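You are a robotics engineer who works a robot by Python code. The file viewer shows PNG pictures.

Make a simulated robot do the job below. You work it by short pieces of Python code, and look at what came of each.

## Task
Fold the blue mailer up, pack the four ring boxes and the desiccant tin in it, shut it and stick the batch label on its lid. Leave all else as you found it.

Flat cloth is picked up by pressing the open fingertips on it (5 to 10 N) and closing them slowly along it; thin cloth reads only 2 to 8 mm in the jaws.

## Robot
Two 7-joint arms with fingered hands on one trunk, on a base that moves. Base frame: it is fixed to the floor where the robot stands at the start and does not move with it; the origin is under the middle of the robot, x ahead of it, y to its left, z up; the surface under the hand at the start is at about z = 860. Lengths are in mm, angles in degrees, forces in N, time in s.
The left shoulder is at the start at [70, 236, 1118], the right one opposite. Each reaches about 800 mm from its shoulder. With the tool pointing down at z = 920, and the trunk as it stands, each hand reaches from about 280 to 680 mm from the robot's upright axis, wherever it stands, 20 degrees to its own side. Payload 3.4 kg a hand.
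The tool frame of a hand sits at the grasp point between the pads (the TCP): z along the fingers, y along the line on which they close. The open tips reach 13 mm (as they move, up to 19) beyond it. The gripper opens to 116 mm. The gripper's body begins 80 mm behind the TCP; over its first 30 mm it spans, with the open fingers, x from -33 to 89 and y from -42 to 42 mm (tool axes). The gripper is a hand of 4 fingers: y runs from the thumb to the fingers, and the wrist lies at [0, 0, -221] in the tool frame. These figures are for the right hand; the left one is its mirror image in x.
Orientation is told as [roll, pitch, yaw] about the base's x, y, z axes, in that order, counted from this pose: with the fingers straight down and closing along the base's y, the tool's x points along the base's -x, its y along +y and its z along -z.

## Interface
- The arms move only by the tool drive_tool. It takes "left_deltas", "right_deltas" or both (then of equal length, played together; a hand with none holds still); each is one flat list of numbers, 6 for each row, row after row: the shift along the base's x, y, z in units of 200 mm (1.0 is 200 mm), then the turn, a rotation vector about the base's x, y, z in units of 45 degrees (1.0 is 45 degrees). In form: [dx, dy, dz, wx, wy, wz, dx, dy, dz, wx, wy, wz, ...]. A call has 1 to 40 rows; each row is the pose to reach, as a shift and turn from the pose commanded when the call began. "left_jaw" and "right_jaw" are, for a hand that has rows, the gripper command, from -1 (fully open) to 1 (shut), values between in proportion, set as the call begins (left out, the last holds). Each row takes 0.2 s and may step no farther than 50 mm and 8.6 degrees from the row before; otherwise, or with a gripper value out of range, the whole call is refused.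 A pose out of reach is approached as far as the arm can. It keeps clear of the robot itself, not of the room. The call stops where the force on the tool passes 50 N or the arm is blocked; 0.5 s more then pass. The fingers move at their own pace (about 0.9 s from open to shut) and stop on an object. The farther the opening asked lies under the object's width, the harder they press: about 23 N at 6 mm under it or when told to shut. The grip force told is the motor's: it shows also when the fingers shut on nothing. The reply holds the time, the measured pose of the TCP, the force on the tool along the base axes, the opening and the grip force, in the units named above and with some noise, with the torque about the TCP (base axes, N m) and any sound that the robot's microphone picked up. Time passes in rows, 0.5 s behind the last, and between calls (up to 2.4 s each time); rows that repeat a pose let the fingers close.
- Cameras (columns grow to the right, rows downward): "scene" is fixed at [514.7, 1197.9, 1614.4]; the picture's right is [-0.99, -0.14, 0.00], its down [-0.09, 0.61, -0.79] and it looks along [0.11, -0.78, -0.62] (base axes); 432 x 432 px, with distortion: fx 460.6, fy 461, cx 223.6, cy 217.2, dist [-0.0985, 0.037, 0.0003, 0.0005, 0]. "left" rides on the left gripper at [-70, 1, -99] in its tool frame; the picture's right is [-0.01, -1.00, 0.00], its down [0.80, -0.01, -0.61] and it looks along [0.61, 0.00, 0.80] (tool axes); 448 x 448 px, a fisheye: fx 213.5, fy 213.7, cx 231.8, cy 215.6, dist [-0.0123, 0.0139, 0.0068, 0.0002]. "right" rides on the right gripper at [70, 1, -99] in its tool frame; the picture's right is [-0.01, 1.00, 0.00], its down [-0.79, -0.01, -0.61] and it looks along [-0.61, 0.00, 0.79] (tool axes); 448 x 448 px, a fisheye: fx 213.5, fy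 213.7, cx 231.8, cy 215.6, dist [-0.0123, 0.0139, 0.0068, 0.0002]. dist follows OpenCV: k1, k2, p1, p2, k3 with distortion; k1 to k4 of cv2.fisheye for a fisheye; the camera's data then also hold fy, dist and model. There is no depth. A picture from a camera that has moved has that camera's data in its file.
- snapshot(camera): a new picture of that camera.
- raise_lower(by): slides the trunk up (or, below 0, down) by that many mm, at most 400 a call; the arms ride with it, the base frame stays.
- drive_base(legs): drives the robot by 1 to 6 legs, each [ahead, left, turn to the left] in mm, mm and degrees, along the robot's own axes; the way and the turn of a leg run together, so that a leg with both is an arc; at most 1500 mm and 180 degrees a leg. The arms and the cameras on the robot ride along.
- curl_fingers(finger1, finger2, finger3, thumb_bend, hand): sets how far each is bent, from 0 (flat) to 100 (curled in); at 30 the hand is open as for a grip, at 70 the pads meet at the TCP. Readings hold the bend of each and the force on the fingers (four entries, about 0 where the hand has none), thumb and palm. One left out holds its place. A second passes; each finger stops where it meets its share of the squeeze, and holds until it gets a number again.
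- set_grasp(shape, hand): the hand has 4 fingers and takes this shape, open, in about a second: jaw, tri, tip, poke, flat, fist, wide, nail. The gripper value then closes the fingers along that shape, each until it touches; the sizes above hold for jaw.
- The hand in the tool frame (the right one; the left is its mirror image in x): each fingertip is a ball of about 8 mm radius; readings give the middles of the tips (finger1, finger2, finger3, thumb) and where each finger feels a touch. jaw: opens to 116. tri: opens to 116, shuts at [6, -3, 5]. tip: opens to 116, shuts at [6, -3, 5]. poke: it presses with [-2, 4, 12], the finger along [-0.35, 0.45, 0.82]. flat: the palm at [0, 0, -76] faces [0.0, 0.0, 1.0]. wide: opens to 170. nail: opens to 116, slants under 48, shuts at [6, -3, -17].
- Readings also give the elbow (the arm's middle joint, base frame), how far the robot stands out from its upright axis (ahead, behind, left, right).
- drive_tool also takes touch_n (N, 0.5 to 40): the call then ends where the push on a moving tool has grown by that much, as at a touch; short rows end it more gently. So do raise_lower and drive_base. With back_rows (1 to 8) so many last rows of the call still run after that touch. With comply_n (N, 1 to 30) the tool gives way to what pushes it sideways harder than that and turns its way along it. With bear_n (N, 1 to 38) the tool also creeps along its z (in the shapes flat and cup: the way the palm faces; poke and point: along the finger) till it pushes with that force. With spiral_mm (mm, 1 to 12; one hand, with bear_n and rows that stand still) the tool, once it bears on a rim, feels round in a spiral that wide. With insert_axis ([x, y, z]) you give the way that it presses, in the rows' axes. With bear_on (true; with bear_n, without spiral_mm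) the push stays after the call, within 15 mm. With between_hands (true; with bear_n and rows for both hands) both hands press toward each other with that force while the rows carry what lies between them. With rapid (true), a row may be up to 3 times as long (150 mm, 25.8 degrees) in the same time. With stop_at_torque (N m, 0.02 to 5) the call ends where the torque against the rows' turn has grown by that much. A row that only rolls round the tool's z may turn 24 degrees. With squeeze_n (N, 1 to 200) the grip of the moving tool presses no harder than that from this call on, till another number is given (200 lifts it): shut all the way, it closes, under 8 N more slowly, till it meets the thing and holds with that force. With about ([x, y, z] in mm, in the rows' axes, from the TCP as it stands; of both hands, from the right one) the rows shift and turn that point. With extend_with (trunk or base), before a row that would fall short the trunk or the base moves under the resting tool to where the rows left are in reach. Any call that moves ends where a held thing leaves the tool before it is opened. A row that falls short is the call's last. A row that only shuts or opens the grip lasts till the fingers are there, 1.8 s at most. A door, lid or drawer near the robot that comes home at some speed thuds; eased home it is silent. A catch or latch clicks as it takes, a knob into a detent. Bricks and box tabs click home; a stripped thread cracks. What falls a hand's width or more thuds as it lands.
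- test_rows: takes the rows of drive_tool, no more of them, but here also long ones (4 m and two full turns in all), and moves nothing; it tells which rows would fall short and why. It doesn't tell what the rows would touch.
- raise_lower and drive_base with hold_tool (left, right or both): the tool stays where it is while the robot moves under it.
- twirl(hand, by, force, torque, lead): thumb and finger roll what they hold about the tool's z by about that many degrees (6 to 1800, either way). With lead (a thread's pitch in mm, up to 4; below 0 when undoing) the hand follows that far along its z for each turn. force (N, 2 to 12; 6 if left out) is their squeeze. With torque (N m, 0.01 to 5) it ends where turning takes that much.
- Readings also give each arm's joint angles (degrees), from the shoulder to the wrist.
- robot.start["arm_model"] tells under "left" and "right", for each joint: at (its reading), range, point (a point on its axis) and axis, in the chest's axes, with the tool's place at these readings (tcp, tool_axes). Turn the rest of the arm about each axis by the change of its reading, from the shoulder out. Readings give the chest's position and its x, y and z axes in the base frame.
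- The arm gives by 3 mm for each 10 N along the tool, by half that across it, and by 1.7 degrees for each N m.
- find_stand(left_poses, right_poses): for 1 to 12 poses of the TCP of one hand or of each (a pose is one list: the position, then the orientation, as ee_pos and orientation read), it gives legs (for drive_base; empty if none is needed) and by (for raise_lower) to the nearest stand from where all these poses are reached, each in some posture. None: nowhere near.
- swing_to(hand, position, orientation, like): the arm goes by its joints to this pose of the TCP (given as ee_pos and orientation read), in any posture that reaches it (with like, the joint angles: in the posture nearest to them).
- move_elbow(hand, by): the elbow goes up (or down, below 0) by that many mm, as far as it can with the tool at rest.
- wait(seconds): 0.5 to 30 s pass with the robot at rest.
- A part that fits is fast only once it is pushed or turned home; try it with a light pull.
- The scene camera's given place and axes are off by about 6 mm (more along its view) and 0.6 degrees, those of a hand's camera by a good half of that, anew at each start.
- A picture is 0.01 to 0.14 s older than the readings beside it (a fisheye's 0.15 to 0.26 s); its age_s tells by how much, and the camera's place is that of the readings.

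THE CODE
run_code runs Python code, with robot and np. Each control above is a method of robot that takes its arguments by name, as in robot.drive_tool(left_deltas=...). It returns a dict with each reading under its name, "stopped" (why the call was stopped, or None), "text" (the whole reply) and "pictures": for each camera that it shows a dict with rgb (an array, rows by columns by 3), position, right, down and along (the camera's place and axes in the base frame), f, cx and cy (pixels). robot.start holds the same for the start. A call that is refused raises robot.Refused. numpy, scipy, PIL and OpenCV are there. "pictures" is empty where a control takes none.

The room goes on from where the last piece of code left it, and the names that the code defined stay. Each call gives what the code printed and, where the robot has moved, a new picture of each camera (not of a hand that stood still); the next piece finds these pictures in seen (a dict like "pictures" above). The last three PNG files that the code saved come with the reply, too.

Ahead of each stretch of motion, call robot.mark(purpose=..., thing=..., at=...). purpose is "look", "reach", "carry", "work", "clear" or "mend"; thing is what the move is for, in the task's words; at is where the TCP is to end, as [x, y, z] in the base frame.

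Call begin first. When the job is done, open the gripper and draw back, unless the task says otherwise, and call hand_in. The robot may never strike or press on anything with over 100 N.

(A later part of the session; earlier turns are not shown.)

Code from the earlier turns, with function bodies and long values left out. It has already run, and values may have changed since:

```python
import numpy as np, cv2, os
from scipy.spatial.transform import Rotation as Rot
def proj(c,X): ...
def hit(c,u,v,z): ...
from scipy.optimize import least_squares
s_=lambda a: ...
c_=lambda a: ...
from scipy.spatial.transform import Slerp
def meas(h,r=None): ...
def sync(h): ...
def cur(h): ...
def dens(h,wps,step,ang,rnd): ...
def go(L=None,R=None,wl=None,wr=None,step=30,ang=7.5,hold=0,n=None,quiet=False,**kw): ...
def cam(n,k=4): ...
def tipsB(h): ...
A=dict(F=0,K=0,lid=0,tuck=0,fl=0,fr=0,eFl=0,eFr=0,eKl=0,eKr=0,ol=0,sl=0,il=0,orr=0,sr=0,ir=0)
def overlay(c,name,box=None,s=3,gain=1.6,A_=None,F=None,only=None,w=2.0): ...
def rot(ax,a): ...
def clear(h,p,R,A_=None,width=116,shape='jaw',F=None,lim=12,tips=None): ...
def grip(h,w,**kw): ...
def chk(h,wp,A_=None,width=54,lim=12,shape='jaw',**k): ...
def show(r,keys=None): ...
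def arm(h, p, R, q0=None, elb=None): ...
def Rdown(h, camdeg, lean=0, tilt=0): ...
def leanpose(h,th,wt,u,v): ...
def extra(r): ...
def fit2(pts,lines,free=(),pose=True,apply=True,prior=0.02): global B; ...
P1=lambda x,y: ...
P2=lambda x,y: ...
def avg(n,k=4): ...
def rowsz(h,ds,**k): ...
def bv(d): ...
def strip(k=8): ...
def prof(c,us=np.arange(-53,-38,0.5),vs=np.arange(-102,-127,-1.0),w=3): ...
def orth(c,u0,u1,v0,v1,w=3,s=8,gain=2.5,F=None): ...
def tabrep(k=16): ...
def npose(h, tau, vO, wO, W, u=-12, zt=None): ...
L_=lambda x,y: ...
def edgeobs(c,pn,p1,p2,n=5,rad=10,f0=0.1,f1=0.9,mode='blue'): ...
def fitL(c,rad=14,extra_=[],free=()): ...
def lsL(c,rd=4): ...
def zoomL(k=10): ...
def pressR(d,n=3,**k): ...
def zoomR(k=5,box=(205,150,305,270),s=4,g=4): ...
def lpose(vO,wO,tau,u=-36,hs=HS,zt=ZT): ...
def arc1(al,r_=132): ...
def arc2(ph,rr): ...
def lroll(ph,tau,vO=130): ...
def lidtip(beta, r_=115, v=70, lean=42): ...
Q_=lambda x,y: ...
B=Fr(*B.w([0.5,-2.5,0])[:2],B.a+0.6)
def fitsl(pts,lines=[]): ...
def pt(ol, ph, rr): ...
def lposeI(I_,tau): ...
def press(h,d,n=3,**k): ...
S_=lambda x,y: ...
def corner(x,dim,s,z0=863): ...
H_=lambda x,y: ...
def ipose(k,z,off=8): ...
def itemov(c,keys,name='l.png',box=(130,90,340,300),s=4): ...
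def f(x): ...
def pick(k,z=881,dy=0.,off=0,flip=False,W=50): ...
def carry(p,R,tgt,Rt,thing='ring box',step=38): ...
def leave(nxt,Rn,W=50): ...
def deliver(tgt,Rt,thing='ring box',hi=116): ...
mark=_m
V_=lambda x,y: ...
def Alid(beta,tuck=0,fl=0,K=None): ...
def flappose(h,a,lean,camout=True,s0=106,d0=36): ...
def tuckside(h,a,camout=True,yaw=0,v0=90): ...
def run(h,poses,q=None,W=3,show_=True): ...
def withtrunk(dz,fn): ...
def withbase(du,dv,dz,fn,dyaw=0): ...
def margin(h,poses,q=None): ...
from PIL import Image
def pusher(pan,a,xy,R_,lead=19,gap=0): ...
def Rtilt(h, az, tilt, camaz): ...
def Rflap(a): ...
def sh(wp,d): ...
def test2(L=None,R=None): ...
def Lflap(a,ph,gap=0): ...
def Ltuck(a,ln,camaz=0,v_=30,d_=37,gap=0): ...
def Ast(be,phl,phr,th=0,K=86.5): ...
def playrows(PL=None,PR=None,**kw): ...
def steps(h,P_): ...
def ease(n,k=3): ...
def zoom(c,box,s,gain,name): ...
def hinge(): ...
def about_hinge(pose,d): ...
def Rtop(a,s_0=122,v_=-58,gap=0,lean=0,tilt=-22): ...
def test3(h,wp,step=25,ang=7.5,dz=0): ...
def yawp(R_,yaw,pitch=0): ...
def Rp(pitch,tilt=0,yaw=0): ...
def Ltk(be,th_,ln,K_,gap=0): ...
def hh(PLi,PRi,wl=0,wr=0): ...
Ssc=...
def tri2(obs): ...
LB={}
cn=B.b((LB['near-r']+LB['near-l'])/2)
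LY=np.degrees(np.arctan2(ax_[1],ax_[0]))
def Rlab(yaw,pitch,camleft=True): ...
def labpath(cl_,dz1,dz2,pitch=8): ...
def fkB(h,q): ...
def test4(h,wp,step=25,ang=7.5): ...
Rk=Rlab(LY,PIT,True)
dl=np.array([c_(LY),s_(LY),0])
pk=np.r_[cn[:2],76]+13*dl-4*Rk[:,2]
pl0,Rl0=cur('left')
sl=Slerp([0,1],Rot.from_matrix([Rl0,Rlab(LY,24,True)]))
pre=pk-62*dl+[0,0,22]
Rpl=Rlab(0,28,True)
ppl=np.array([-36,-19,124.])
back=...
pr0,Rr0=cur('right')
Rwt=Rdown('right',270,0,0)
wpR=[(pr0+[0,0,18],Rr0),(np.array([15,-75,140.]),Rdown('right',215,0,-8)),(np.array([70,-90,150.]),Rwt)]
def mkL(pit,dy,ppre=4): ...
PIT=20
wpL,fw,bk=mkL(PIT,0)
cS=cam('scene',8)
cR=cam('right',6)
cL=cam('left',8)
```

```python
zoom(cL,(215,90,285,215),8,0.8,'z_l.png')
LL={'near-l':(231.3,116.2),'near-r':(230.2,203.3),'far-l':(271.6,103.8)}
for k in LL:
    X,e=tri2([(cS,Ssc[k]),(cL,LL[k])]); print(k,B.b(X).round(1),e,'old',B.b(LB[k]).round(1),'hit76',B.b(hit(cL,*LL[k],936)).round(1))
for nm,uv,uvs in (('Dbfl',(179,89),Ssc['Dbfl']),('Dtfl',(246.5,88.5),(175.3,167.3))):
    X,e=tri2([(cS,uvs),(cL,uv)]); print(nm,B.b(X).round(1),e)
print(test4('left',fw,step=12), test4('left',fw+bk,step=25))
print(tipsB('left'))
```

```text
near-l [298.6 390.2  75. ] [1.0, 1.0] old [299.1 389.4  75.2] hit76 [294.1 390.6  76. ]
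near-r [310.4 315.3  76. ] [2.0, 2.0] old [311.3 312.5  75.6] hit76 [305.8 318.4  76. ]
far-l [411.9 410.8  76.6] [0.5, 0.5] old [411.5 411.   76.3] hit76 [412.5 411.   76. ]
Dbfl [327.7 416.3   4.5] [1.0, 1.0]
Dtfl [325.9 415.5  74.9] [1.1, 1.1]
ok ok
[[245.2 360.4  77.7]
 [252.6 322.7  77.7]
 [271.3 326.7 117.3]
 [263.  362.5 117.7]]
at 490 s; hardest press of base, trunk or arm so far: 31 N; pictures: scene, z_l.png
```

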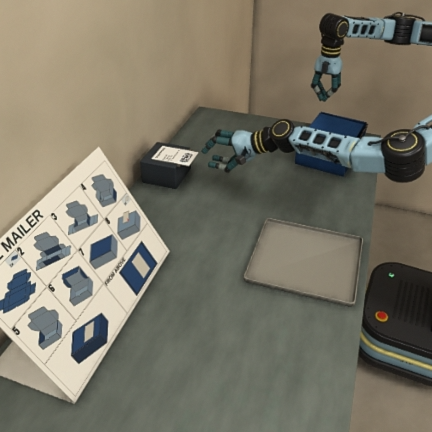

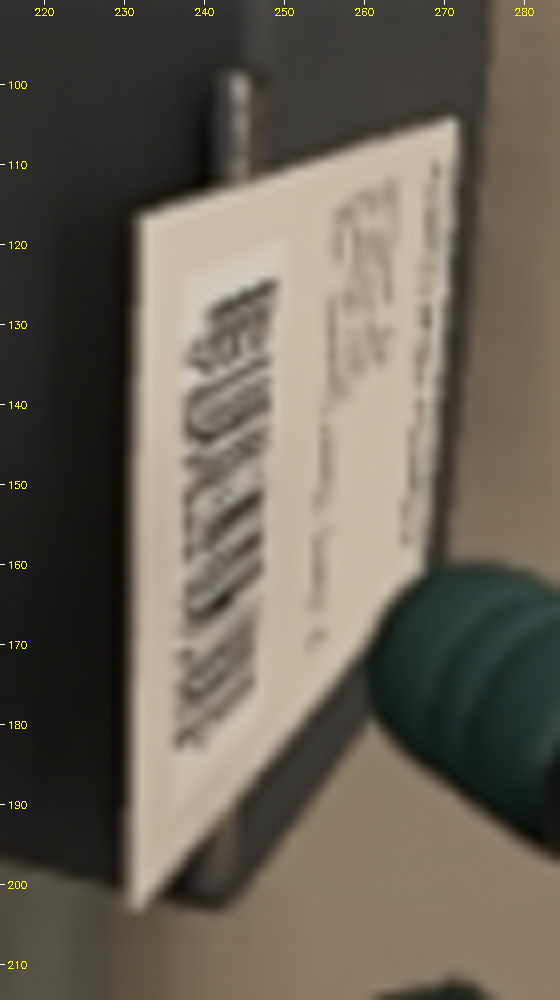

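```python
cn=np.array([304.7,352.,75.2]); Rk=Rlab(LY,PIT,True); pk=cn+12.5*dl-4*Rk[:,2]
mark('reach','batch label',pk)
r=go(L=[(pk-30*dl+[0,0,2],Rk),(pk,Rk)],step=12,hold=1)
print(pk,tipsB('left'))
cS=cam('scene',8); cL=cam('left',8)
zoom(cL,(150,70,330,290),4,1.2,'z_l.png'); zoom(cS,(132,110,260,196),7,1.2,'z_s.png')
```

```text
t 492.2 stopped: None
L box [315.4 354.3  76.9] z [ 0.92  0.18 -0.34] x [ 0.19 -0.98  0.  ] F [-0.3  0.3  0.1] T [-0.   -0.02  0.  ] w 28.2 g 0.2 ff [0.0, 0.0, 0.0, 0.0, 0.0, 0.0] q [48, 24, -20, 41, -157, 17, 8] elb [-191.  253.  196.]
R box [ 69.  -90.4 150.1] z [-0.01 -0.01 -1.  ] x [ 0.   -1.    0.01] F [0.1 0.6 0. ] T [-0.03 -0.01  0.  ] w 0.1 g 23.1 ff [0.0, 0.0, 0.1, 0.1, 0.0, 0.0] q [85, 12, -77, 74, 81, -100, -117] elb [ -93. -345.  326.]
[313.28707139 353.6344107   76.56808057] [[308.5 372.4  54.6]
 [315.9 334.6  54.6]
 [331.6 338.   95.5]
 [323.3 373.9  95.8]]
at 492 s; hardest press of base, trunk or arm so far: 31 N; pictures: scene, left, z_l.png, z_s.png
```

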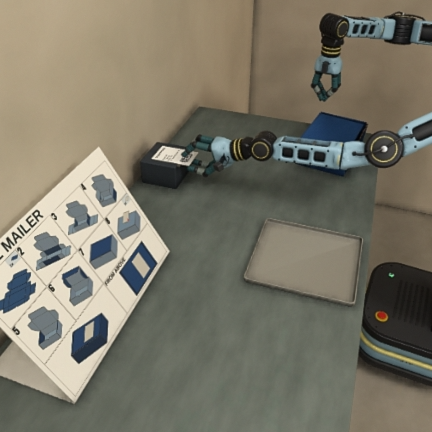

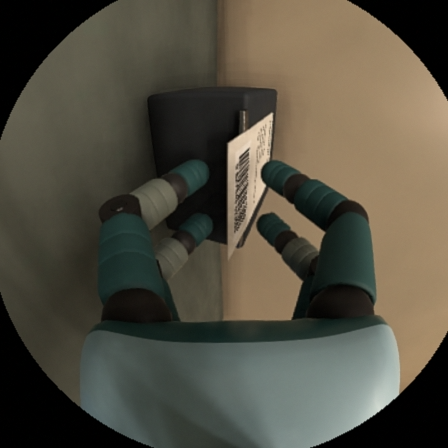

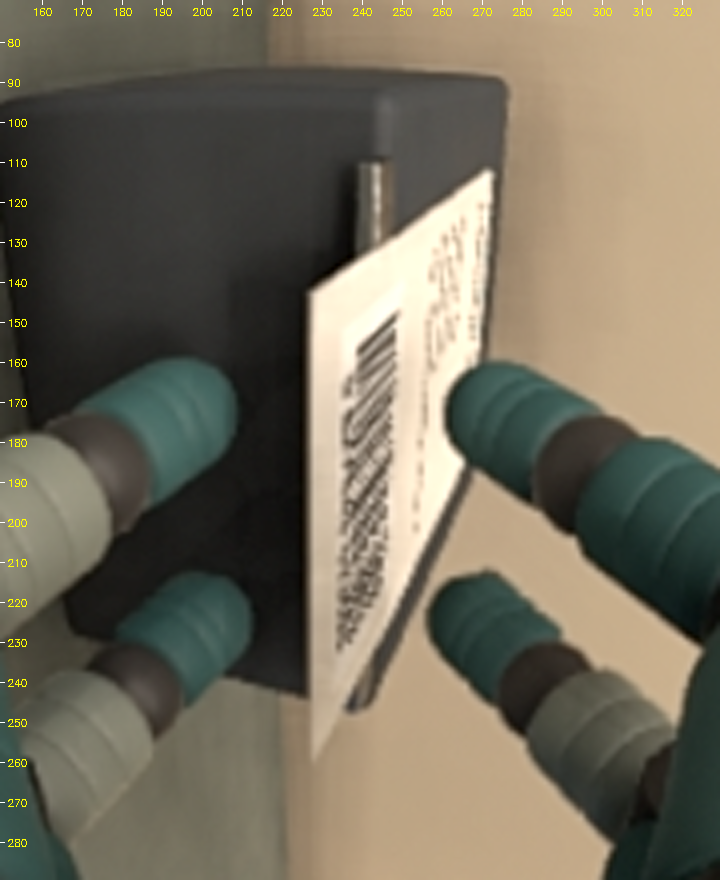

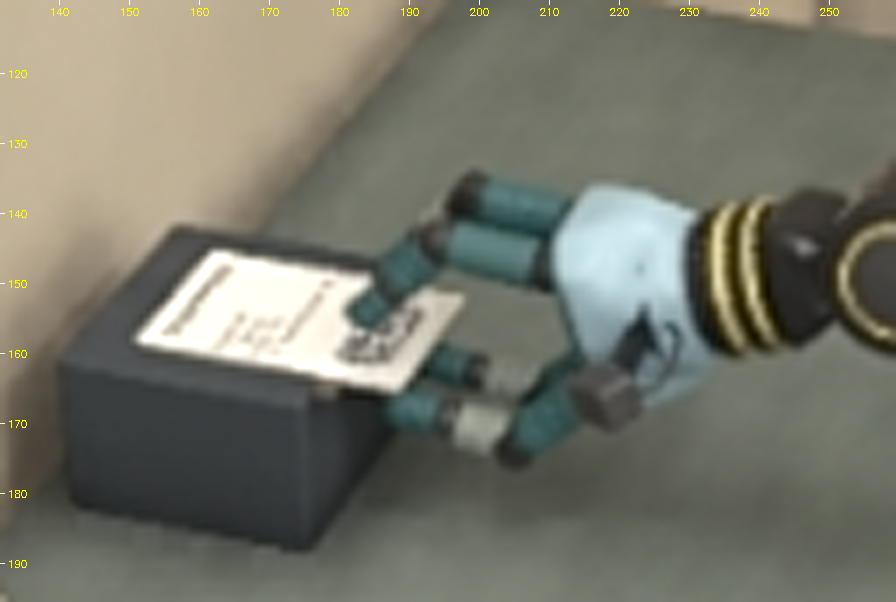

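```python
r=grip('left',0,squeeze_n=12); show(r); sync('left'); print(tipsB('left'),r['left_fingertips'])
cS=cam('scene',8); cL=cam('left',8)
zoom(cL,(150,70,330,290),4,1.2,'z_l.png'); zoom(cS,(132,110,260,196),7,1.2,'z_s.png')
```

```text
t 494.1 stopped: None
L box [316.  355.   77.6] z [ 0.92  0.18 -0.34] x [ 0.19 -0.98  0.  ] F [1.4 0.9 4. ] T [-0.07 -0.06 -0.02] w 0.0 g 12.2 ff [9.5, 9.7, 12.8, 0.1, 9.2, 0.1] q [48, 24, -20, 41, -157, 16, 8] elb [-189.  255.  197.]
R box [ 69.1 -90.4 150. ] z [-0.01 -0.01 -1.  ] x [ 0.   -1.    0.01] F [-0.7 -0.4 -0.6] T [-0.02 -0.01  0.01] w 0.1 g 23.4 ff [0.1, 0.1, 0.0, 0.0, 0.0, 0.0] q [85, 12, -77, 74, 81, -100, -117] elb [ -93. -345.  326.]
  >> left_touch: [[-18.2, -0.4, 1.5], [19.1, 0.0, 2.6], [17.4, -0.6, 6.0], [-20.1, -1.1, 4.8]]
[[314.7 374.1  72.5]
 [322.2 336.7  71.7]
 [326.3 337.5  81.9]
 [318.8 373.5  81.6]] [[-19.0, 3.9, 3.9], [19.1, 4.7, 4.5], [19.1, -6.3, 5.0], [-17.7, -5.9, 4.5]]
at 494 s; hardest press of base, trunk or arm so far: 31 N; pictures: scene, left, z_l.png, z_s.png
```

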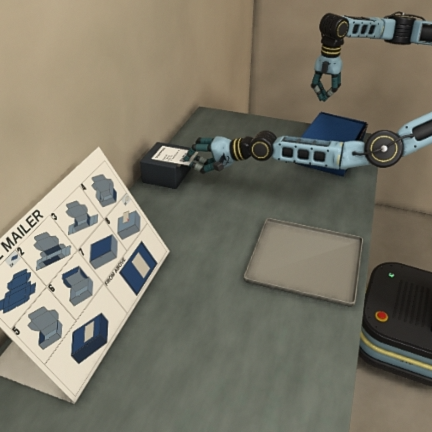

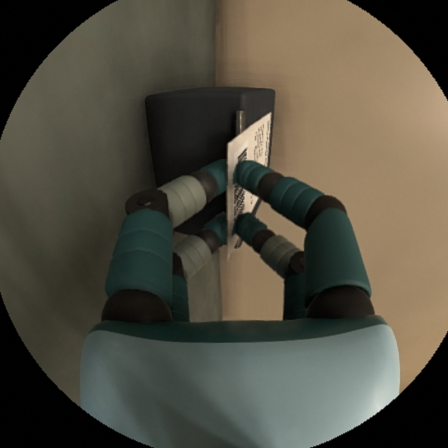

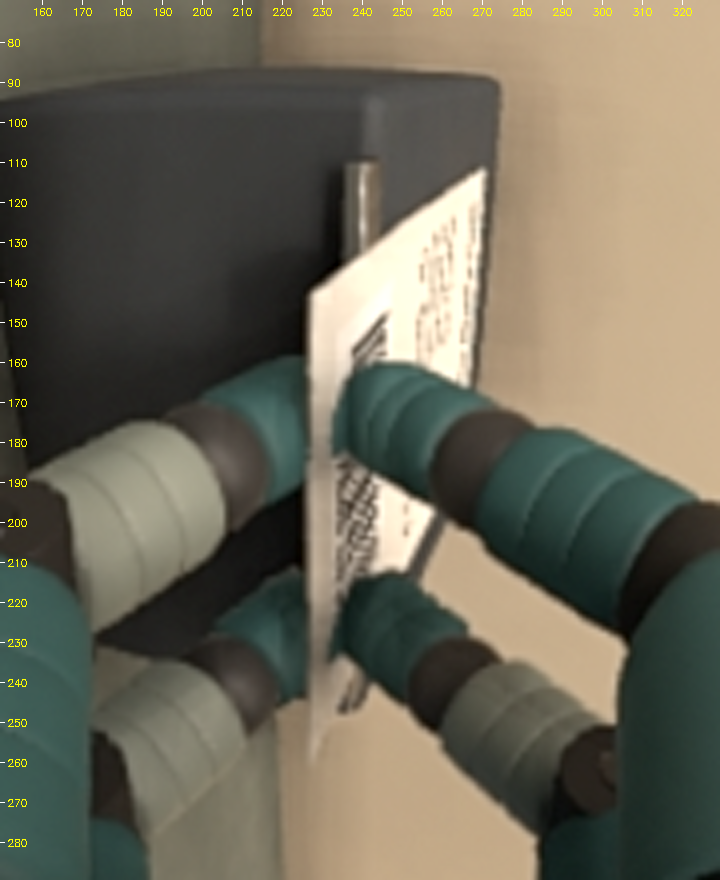

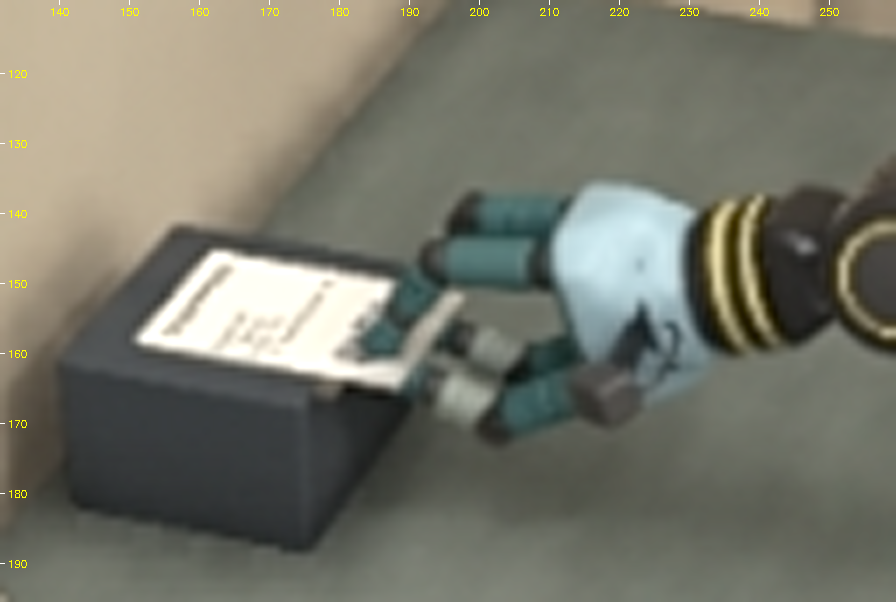

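```python
p0_,R0_=cur('left')
mark('carry','batch label',ppl)
r=go(L=[(p0_-6*dl+[0,0,8],R0_),(p0_-22*dl+[0,0,30],Rlab(LY,23,True))],step=5,touch_n=14)
print(tipsB('left'),r['left_fingertips'])
cS=cam('scene',8); cL=cam('left',8)
zoom(cL,(130,60,330,290),4,1.2,'z_l.png'); zoom(cS,(132,110,260,196),7,1.2,'z_s.png')
```

```text
t 495.3 stopped: stopped in row 4 (left hand): the force on the tool changed by as much as was asked; the commanded pose now lies on the row's line, as far along as the tool got
L box [310.3 352.1  82.5] z [ 0.92  0.18 -0.34] x [ 0.19 -0.98  0.  ] F [-0.7  0.3  1. ] T [-0.02 -0.03 -0.01] w 0.0 g 12.1 ff [11.0, 11.3, 12.3, 0.1, 10.7, 0.0] q [46, 24, -19, 45, -159, 19, 10] elb [-197.  258.  191.]
R box [ 68.9 -90.6 150.1] z [-0.01 -0.01 -1.  ] x [ 0.   -1.    0.01] F [ 0.2 -0.  -0.3] T [-0.02  0.02  0.  ] w 0.1 g 22.5 ff [0.0, 0.0, 0.0, 0.0, 0.0, 0.0] q [85, 12, -77, 74, 81, -100, -117] elb [ -93. -345.  326.]
  >> left_touch: [[-18.5, -0.9, 3.1], [18.5, 0.4, 3.9], [18.4, -0.8, 5.2], [-18.9, -1.3, 3.8]]
[[309.  371.2  77.4]
 [316.6 333.8  76.6]
 [320.7 334.7  86.8]
 [313.1 370.7  86.4]] [[-19.0, 3.9, 3.9], [19.1, 4.7, 4.5], [19.1, -6.3, 5.0], [-17.7, -5.9, 4.5]]
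at 495 s; hardest press of base, trunk or arm so far: 31 N; pictures: scene, left, z_l.png, z_s.png
```

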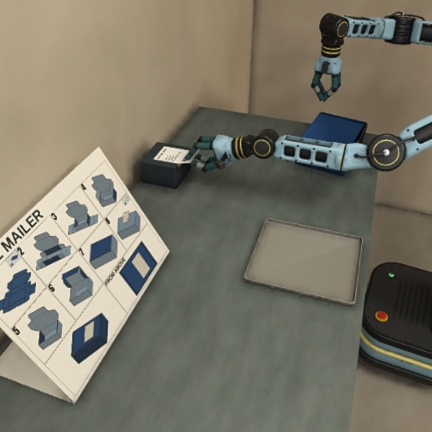

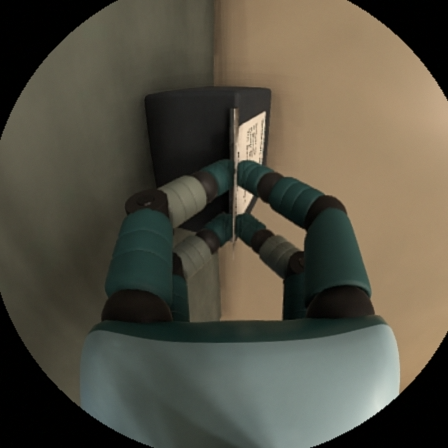

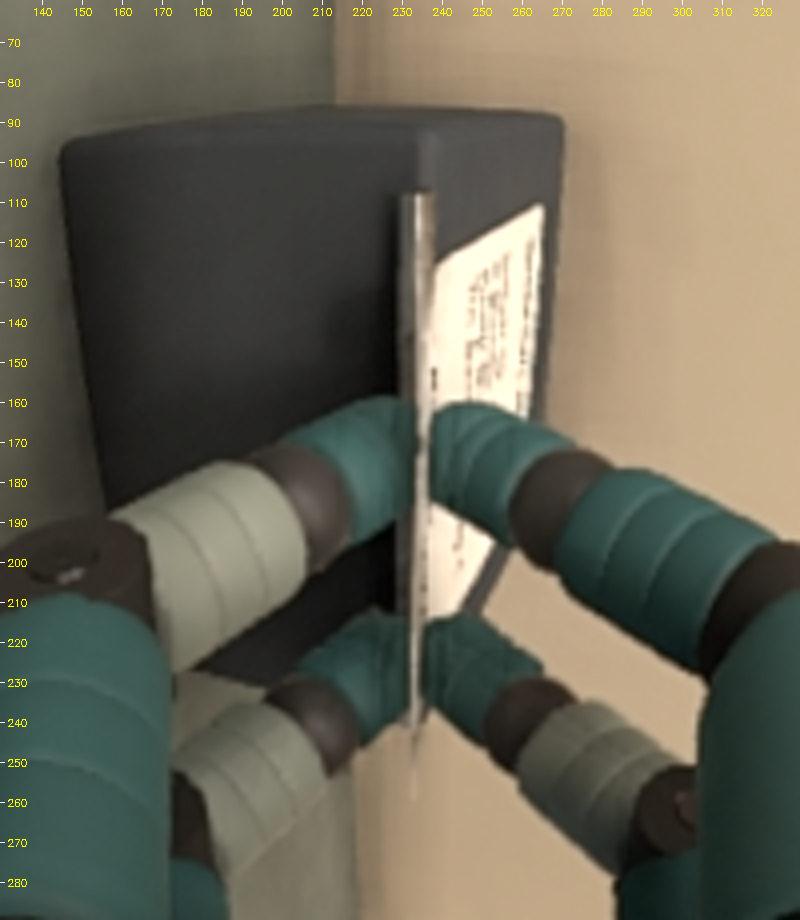

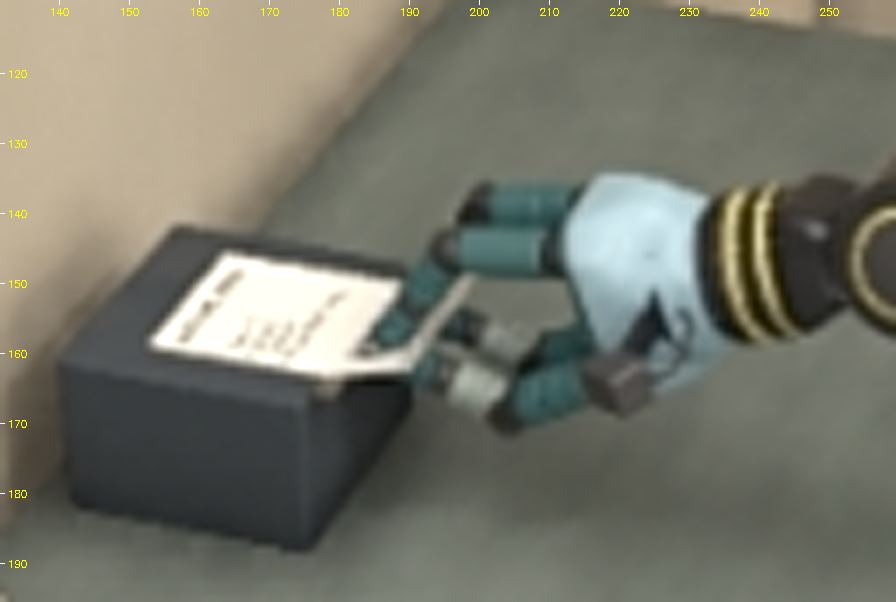

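```python
p0_,R0_=cur('left')
wp=[(p0_-14*dl+[0,0,22],Rlab(LY,23,True)),(p0_-60*dl+[0,-8,72],Rlab(LY-1,31,True)),(np.array([170,250,190.]),Rlab(6,38,True))]
print(test4('left',wp+bk,step=20))
r=go(L=wp,step=18)
print(tipsB('left'),r['left_fingertips'])
cS=cam('scene',8); cL=cam('left',8)
zoom(cL,(130,40,330,290),4,1.2,'z_l.png'); zoom(cS,(132,80,290,196),6,1.2,'z_s.png')
```

```text
31: rows 26,.. 27 joint 4, 5 at its end (1 is  short by 10.0 mm and 0.0 degrees
t 498.5 stopped: None
L box [170.7 250.7 189.5] z [ 0.78  0.08 -0.62] x [ 0.1 -1.  -0. ] F [0.3 1.  0.5] T [0.02 0.01 0.01] w 0.0 g 11.5 ff [10.1, 11.8, 11.3, 0.0, 10.2, 0.0] q [33, 38, -15, 106, -152, 76, 24] elb [-256.  316.  177.]
R box [ 69.2 -90.5 150. ] z [-0.01 -0.01 -1.  ] x [ 0.   -1.    0.01] F [-1.9  0.5  0.6] T [0.01 0.01 0.01] w 0.1 g 22.8 ff [0.0, 0.0, 0.0, 0.0, 0.0, 0.1] q [85, 12, -77, 74, 81, -100, -117] elb [ -93. -345.  326.]
  >> left_touch: [[-17.6, -1.0, 4.3], [20.0, -0.4, 3.8], [18.9, -0.6, 5.2], [-17.8, -1.0, 3.8]]
[[169.5 269.7 184.1]
 [173.3 231.8 183. ]
 [180.4 232.5 191.3]
 [176.1 269.1 191.4]] [[-19.0, 3.9, 3.9], [19.1, 4.7, 4.5], [19.1, -6.3, 5.0], [-17.7, -5.9, 4.5]]
at 498 s; hardest press of base, trunk or arm so far: 31 N; pictures: scene, left, z_l.png, z_s.png
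```

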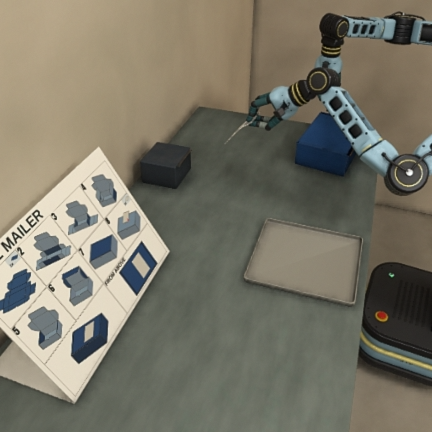

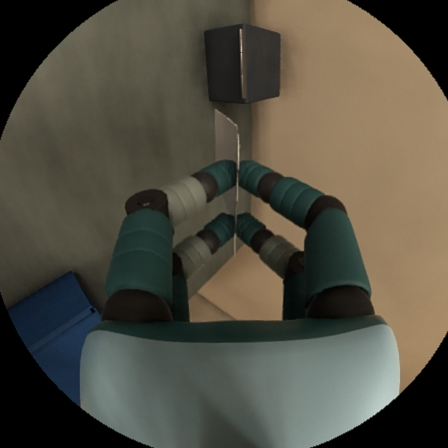

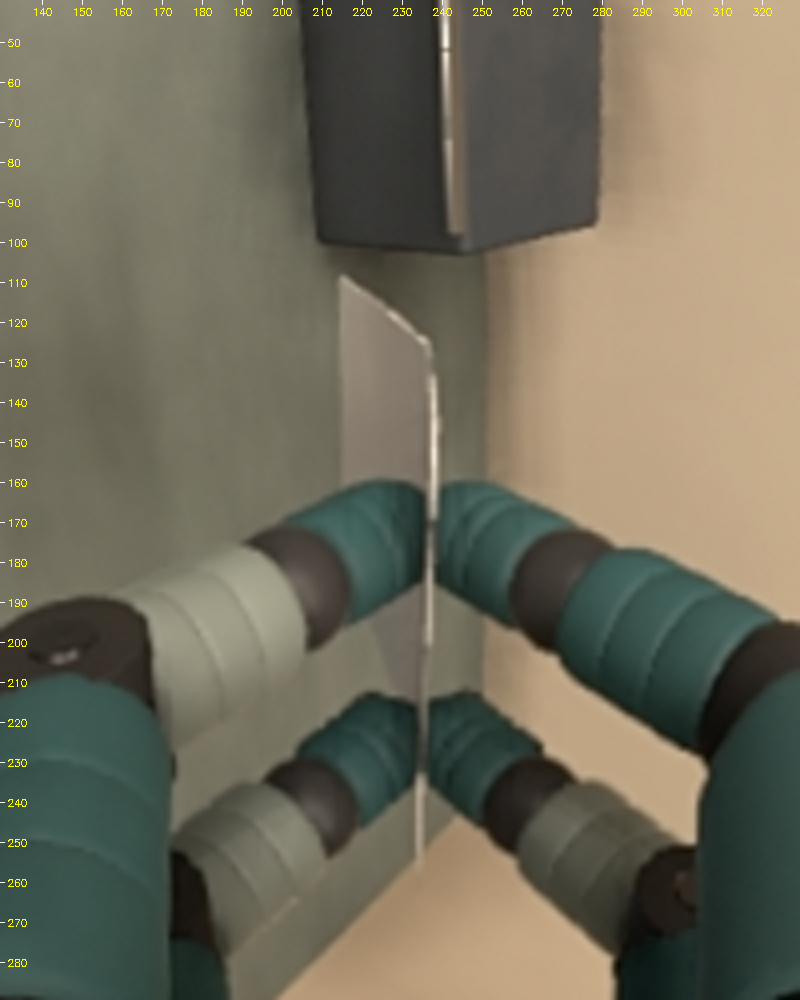

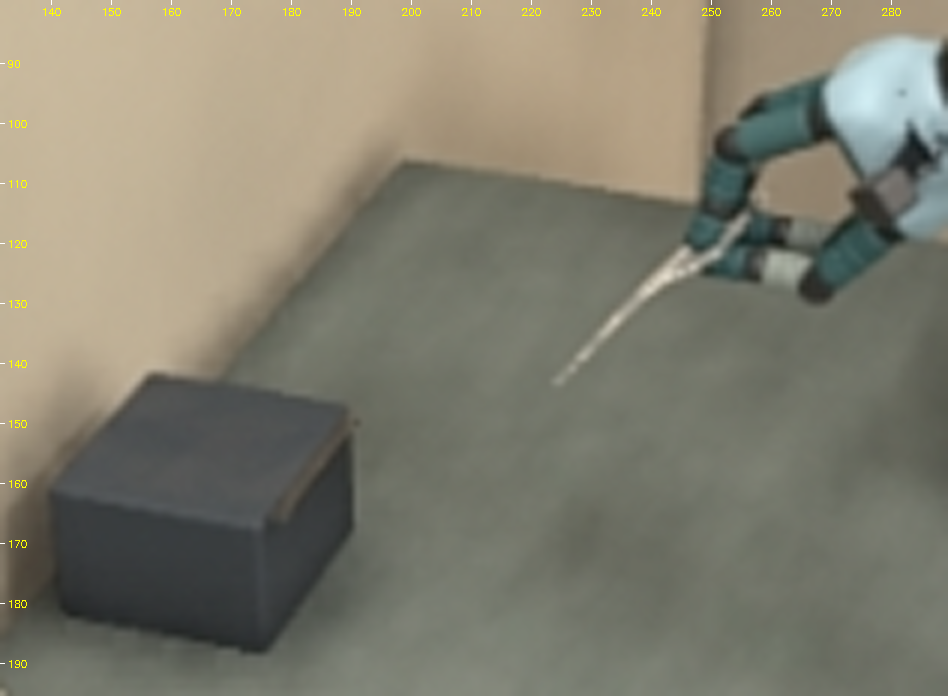

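```python
pm_,Rm_=meas('left')
def labpts(x):
    x0,z0,yaw,L1,L2,d1,d2,hw=x; Q=rot([0,1,0],yaw); e1=np.array([0,s_(d1),c_(d1)]); e2=np.array([0,s_(d2),c_(d2)])
    o_=np.array([x0,-0.8,4.5]); n_=(z0-4.5)*e1; o={}
    for nm,p_ in (('near',n_),('hinge',n_+L1*e1),('far',n_+L1*e1+L2*e2)):
        for sd,sg in (('l',-1),('r',1)): o[nm+'-'+sd]=o_+Q@(p_+[sg*hw,0,0])
    return o
obsL=[(cL,'far-l',(214.7,108.5)),(cL,'hinge-l',(236.7,125)),(cL,'near-r',(234.5,258.5)),(cL,'hinge-r',(237,201.5)),(cS,'far-l',(223.7,143.5)),(cS,'hinge-l',(242.5,127.5)),(cS,'near-l',(251.5,123)),(cS,'near-r',(256.7,114.3))]
def f_(x):
    o=labpts(x); res=[]
    for c_0,k,uv in obsL: res+=list((proj(c_0,pm_+Rm_@o[k]).ravel()-uv)*(1 if c_0 is cL else 0.7))
    return np.r_[res,(x[3]+x[4]-114.6)*0.7,(x[7]-38.5)*1.0]
rr=least_squares(f_,[0,-10,0,37,78,0,17,38.5],loss='soft_l1'); print(rr.x.round(1),rr.fun.round(1)); XL=rr.x
cR=cam('right',8)
ls=[edgeobs(cR,'orr',(-70,-120.5,0),(70,-120.5,0),n=5,rad=4),edgeobs(cR,'lid',(150.5,-105,0),(150.5,-75,0),n=3,rad=5),edgeobs(cR,'lid',(150.5,20,0),(150.5,100,0),n=3,rad=5),edgeobs(cR,'sl',(10,193,0),(70,193,0),n=3,rad=4)]
fit2([],ls,free=(),apply=False)
Image.fromarray(orth(cR,-100,100,-135,135,w=76,s=4,gain=2.2)).save('or.png')
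```

```text
[12.6 -0.5 -8.1 63.4 50.8 -3.7 22.7 38.1] [-0.  -0.2  0.7  0.1 -1.9 -0.2 -1.   0.3 -0.3  0.4 -7.   2.2  0.4 -1.4  0.7 -1.9 -0.3 -0.4]
fit [ 0.9 -0.4  0.3] {} res [-0.2 -0.4 -0.3  0.3  0.2  0.2 -0.2  0.4 -0.3 -0.2 -0.   0.4 -0.   0.5]
at 498 s; hardest press of base, trunk or arm so far: 31 N; pictures: or.png
```

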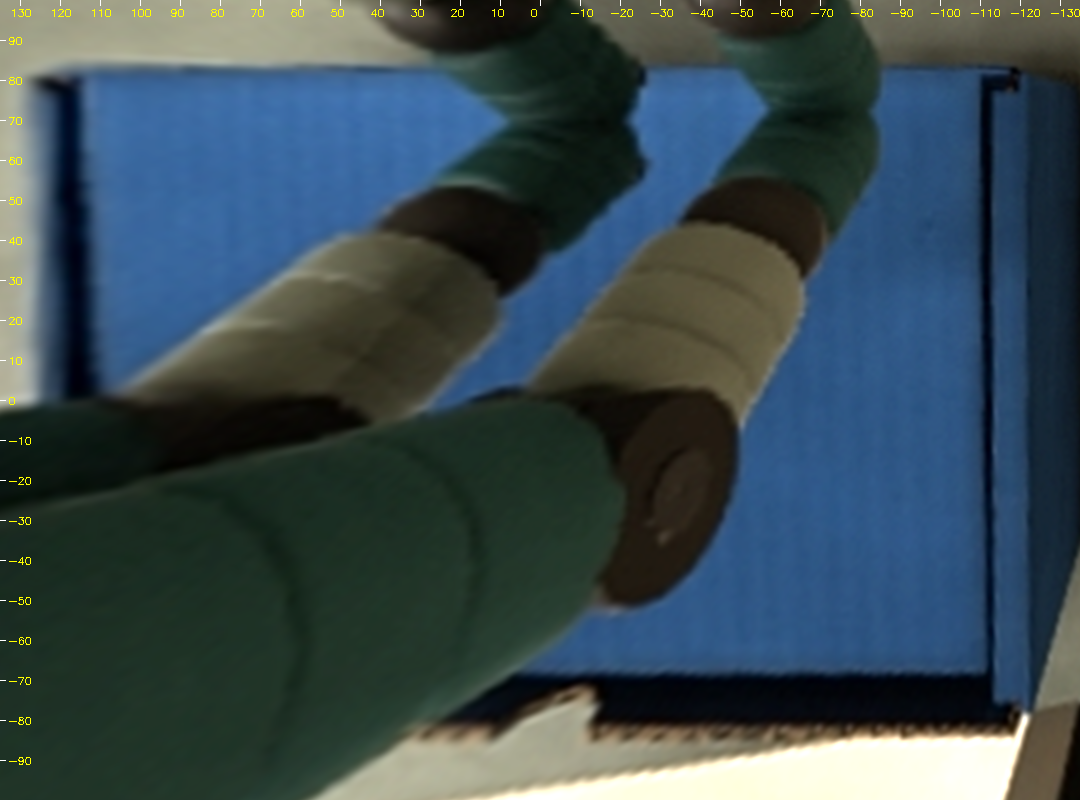

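```python
def labdraw(c_0,x,box,s,gain,name,pose=None):
    pm_,Rm_=pose or meas('left'); o=labpts(x); x0,y0,x1,y1=box
    im=cv2.resize(np.ascontiguousarray(c_0['rgb'][y0:y1,x0:x1]).astype(np.float32),None,fx=s,fy=s,interpolation=cv2.INTER_CUBIC); im=np.clip(im*gain,0,255).astype(np.uint8).copy()
    for a_,b_ in (('near-l','near-r'),('hinge-l','hinge-r'),('far-l','far-r'),('near-l','hinge-l'),('hinge-l','far-l'),('near-r','hinge-r'),('hinge-r','far-r')):
        for uv in (proj(c_0,pm_+np.linspace(o[a_],o[b_],12)@Rm_.T)-[x0,y0]+.5)*s: cv2.circle(im,(int(uv[0]),int(uv[1])),1,(255,0,0),-1)
    Image.fromarray(im).save(name)
    return {k:proj(c_0,pm_+Rm_@v_).ravel().round(1).tolist() for k,v_ in o.items()}
x_n=[1,-10,0,37,78,-3,17,38.5]
print(labdraw(cL,x_n,(190,90,280,275),6,1.3,'z_l.png')); print(labdraw(cS,x_n,(215,100,275,150),14,1.2,'z_s.png'))
```

```text
{'near-l': [232.7, 148.4], 'near-r': [232.3, 263.6], 'hinge-l': [234.9, 129.0], 'hinge-r': [234.1, 227.5], 'far-l': [208.3, 111.1], 'far-r': [211.5, 182.7]}
{'near-l': [251.8, 122.5], 'near-r': [260.6, 111.0], 'hinge-l': [240.8, 127.6], 'hinge-r': [250.0, 116.1], 'far-l': [225.2, 145.1], 'far-r': [234.7, 133.2]}
at 498 s; hardest press of base, trunk or arm so far: 31 N; pictures: z_l.png, z_s.png
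```

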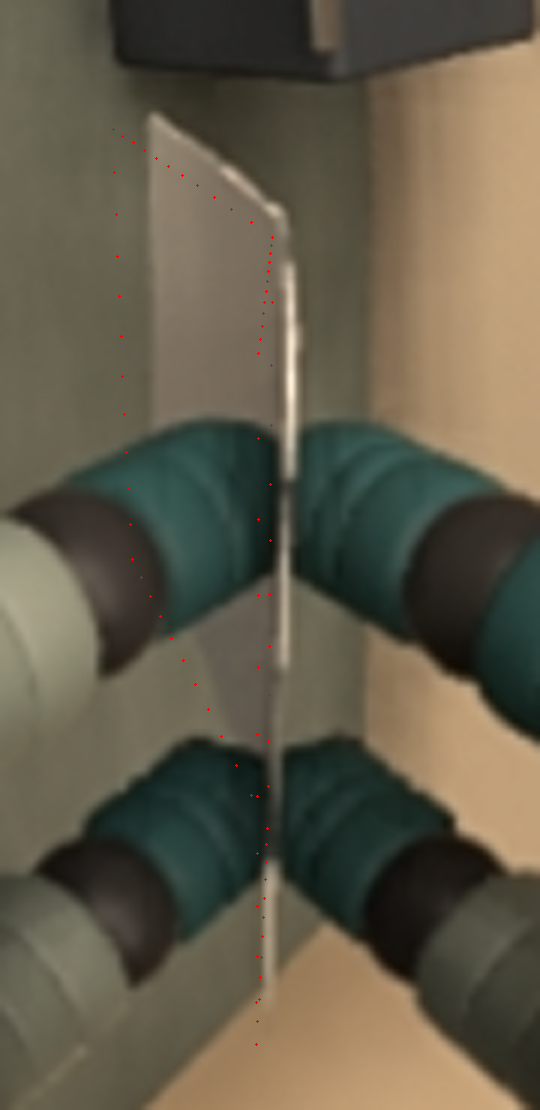

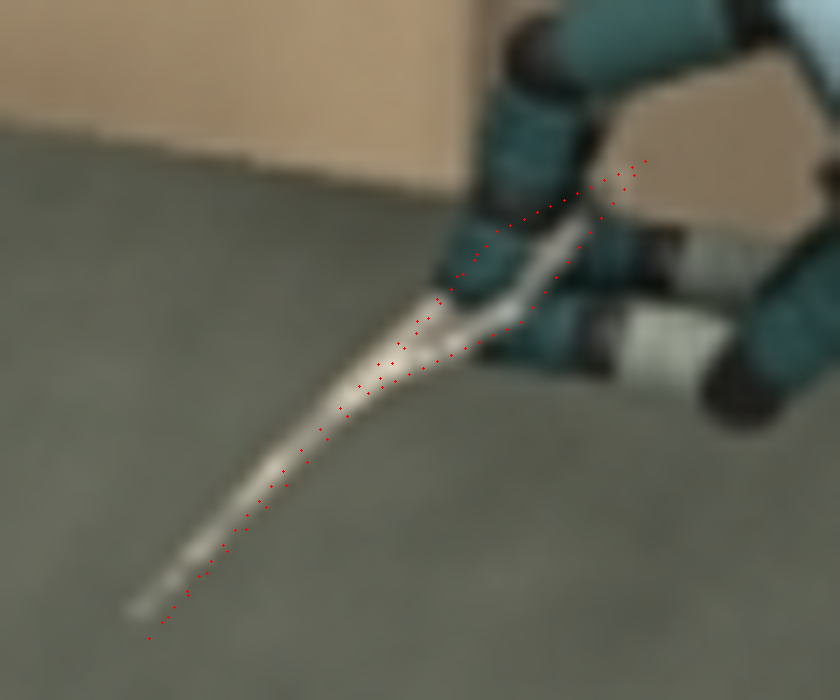

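```python
obsL=[(cL,'far-l',(214.7,108.5)),(cL,'hinge-l',(236.7,125)),(cL,'near-r',(234.5,257.5)),(cS,'far-l',(223.9,143.4)),(cS,'near-l',(251.5,122))]
def f_(x):
    o=labpts(x); res=[]
    for c_0,k,uv in obsL: res+=list((proj(c_0,pm_+Rm_@o[k]).ravel()-uv)*(1 if c_0 is cL else 0.7))
    return np.r_[res,(x[3]+x[4]-114.6)*0.7,(x[7]-38.3)*1.0,(x[3]-38)*0.3,(x[1]+10)*0.3,x[2]*0.2]
rr=least_squares(f_,x_n,loss='soft_l1'); print(rr.x.round(1),rr.fun.round(1)); XL=rr.x
fit2([],ls,free=(),apply=True)
WL=76.0   # lid top
UF,VC=63.0,-19.0
def laypose(al,g2,lift=0):
    # hand pitch al; far part inclined by g2 with its far edge at (UF,VC,WL+lift)
    R_=Rlab(0,al,True); x=XL.copy(); o=labpts(x)
    R_=R_@rot([0,1,0],-x[2]); h_=(o['hinge-l']+o['hinge-r'])/2
    H_=np.array([UF-x[4]*c_(g2),VC,WL+lift+x[4]*s_(g2)])
    return H_-R_@h_,R_
for al,g2 in ((36,49),(40,35),(45,20),(50,8),(52,1.5),(56,1.5)):
    p_,R_=laypose(al,g2); q_,e_,el_=arm('left',p_,R_,[110,20,-110,130,-130,90,110]); print(al,g2,p_.round(1),clear('left',p_,R_,A,0,lim=14),clear('left',p_,R_,A,12,lim=8),q_.round(),round(e_,1))
```

```text
[-1.5 -7.9 -0.3 38.5 75.8 -4.5 13.6 37.7] [-0.  -0.1 -0.5  0.  -2.6  0.3 -0.6  0.5 -0.3  0.8 -0.2 -0.6  0.2  0.6 -0.1]
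fit [ 0.9 -0.4  0.3] {} res [-0.2 -0.4 -0.3  0.3  0.2  0.2 -0.2  0.4 -0.3 -0.2 -0.   0.4 -0.   0.5]
36 49 [-13.1 -20.5 148.8] [] [] [ 112.   23. -121.  137. -143.   84.  123.] 0.0
40 35 [-24.3 -20.5 136.9] [] [] [ 110.   24. -119.  137. -140.   84.  121.] 0.0
45 20 [-31.8 -20.5 121.5] [] [] [ 106.   26. -117.  136. -138.   83.  117.] 0.0
50 8 [-33.8 -20.5 108.1] [] [] [ 103.   28. -114.  134. -134.   81.  112.] 0.0
52 1.5 [-33.8 -20.5 100.3] [('lid', 'tip1', 7.5)] [('lid', 'tip1', 3.8)] [ 101.   29. -113.  133. -133.   81.  110.] 0.0
56 1.5 [-32.2 -20.5 101.7] [('lid', 'tip1', 9.2)] [('lid', 'tip1', 5.8)] [ 100.   30. -110.  131. -128.   79.  106.] 0.0
at 498 s; hardest press of base, trunk or arm so far: 31 N; pictures: none, as the robot has not moved
```

```python
def layseq(al0=40):
    return [laypose(al0,al0+13,0),laypose(al0+2,40),laypose(al0+4,28),laypose(48,14),laypose(51,1.5)]
for al0 in (38,42,46):
  for mid,pm in (([70,110,195],44),([110,90,195],44),([90,60,200],50)):
    pe_,Re_=laypose(al0,al0+13,14)
    wp=[(np.array(mid,float),Rlab(3,pm,True)),(pe_+[15,25,12],Rlab(0,al0+2,True)),(pe_,Re_)]
    p_,R_=layseq(al0)[-1]
    print(al0,mid,pe_.round(),test4('left',wp+layseq(al0)+[(p_-35*R_[:,2],R_)],step=22),hh((pe_,Re_),cur('right')),hh(wp[1],cur('right')))
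```

```text
38 [70, 110, 195] [-10. -20. 165.] ok 26.0 39.0
38 [110, 90, 195] [-10. -20. 165.] ok 26.0 39.0
38 [90, 60, 200] [-10. -20. 165.] ok 26.0 39.0
42 [70, 110, 195] [ -5. -20. 170.] ok 21.0 36.0
42 [110, 90, 195] [ -5. -20. 170.] ok 21.0 36.0
42 [90, 60, 200] [ -5. -20. 170.] ok 21.0 36.0
46 [70, 110, 195] [  1. -20. 175.] ok 17.0 33.0
46 [110, 90, 195] [  1. -20. 175.] ok 17.0 33.0
46 [90, 60, 200] [  1. -20. 175.] ok 17.0 33.0
at 498 s; hardest press of base, trunk or arm so far: 31 N; pictures: scene
```

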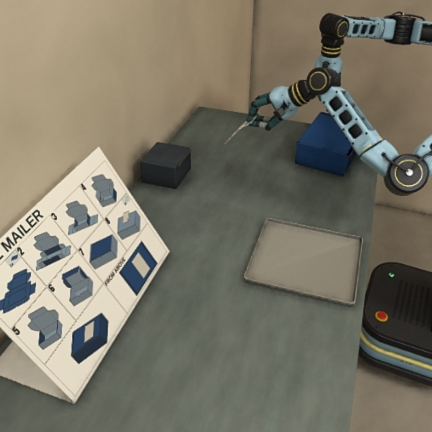

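```python
pe_,Re_=laypose(38,51,14)
wp=[(np.array([75,105,195.]),Rlab(3,43,True)),(pe_+[12,22,10],Rlab(0,40,True)),(pe_,Re_)]
P_,Rr,s=dens('left',wp,26,7.5,0); t=np.minimum(ease(int(np.ceil(s[-1]))+3)*s[-1],s[-1])
PL=[(B.b(np.array([np.interp(t_,s,P_[:,k]) for k in range(3)])),B.R.T@Slerp(s,Rr)(t_).as_matrix()) for t_ in t]
mark('carry','batch label',laypose(51,1.5)[0])
r=playrows(PL,None)
cS=cam('scene',8); cL=cam('left',8); cR=cam('right',8)
print(labdraw(cL,XL,(130,30,330,275),4,1.3,'z_l.png')); print(labdraw(cR,XL,(180,100,448,400),4,1.5,'z_r.png')); print(labdraw(cS,XL,(280,70,380,180),8,1.2,'z_s.png'))
```

```text
t 503.1 stopped: None
L box [ -9.6 -19.1 165.4] z [ 0.78 -0.01 -0.62] x [-0.01 -1.    0.  ] F [0.6 0.4 0.1] T [ 0.01 -0.01  0.06] w 0.0 g 12.3 ff [9.8, 11.6, 11.5, 0.1, 9.7, 0.0] q [72, 34, -85, 137, -156, 102, 90] elb [-164.  284.  276.]
R box [ 67.4 -91.5 150.7] z [-0.01 -0.01 -1.  ] x [-0.   -1.    0.01] F [-0.1 -0.   0.4] T [-0.02 -0.01 -0.02] w 0.1 g 23.0 ff [0.0, 0.0, 0.1, 0.0, 0.0, 0.0] q [85, 12, -77, 74, 82, -100, -117] elb [ -97. -342.  324.]
  >> left_touch: [[-18.1, -0.8, 4.9], [18.4, -0.5, 3.7], [19.1, -1.7, 5.0], [-17.9, -1.0, 3.0]]
{'near-l': [236.4, 141.6], 'near-r': [235.0, 257.4], 'hinge-l': [239.7, 123.4], 'hinge-r': [238.0, 220.5], 'far-l': [217.2, 107.3], 'far-r': [219.2, 177.7]}
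{'near-l': [320.9, 318.7], 'near-r': [351.2, 271.1], 'hinge-l': [286.5, 303.6], 'hinge-r': [304.2, 252.4], 'far-l': [238.5, 260.8], 'far-r': [239.3, 207.0]}
{'near-l': [341.0, 107.7], 'near-r': [347.6, 98.8], 'hinge-l': [329.7, 111.9], 'hinge-r': [336.6, 103.0], 'far-l': [312.7, 126.1], 'far-r': [320.0, 116.8]}
at 503 s; hardest press of base, trunk or arm so far: 31 N; pictures: scene, left, z_l.png, z_r.png, z_s.png
```

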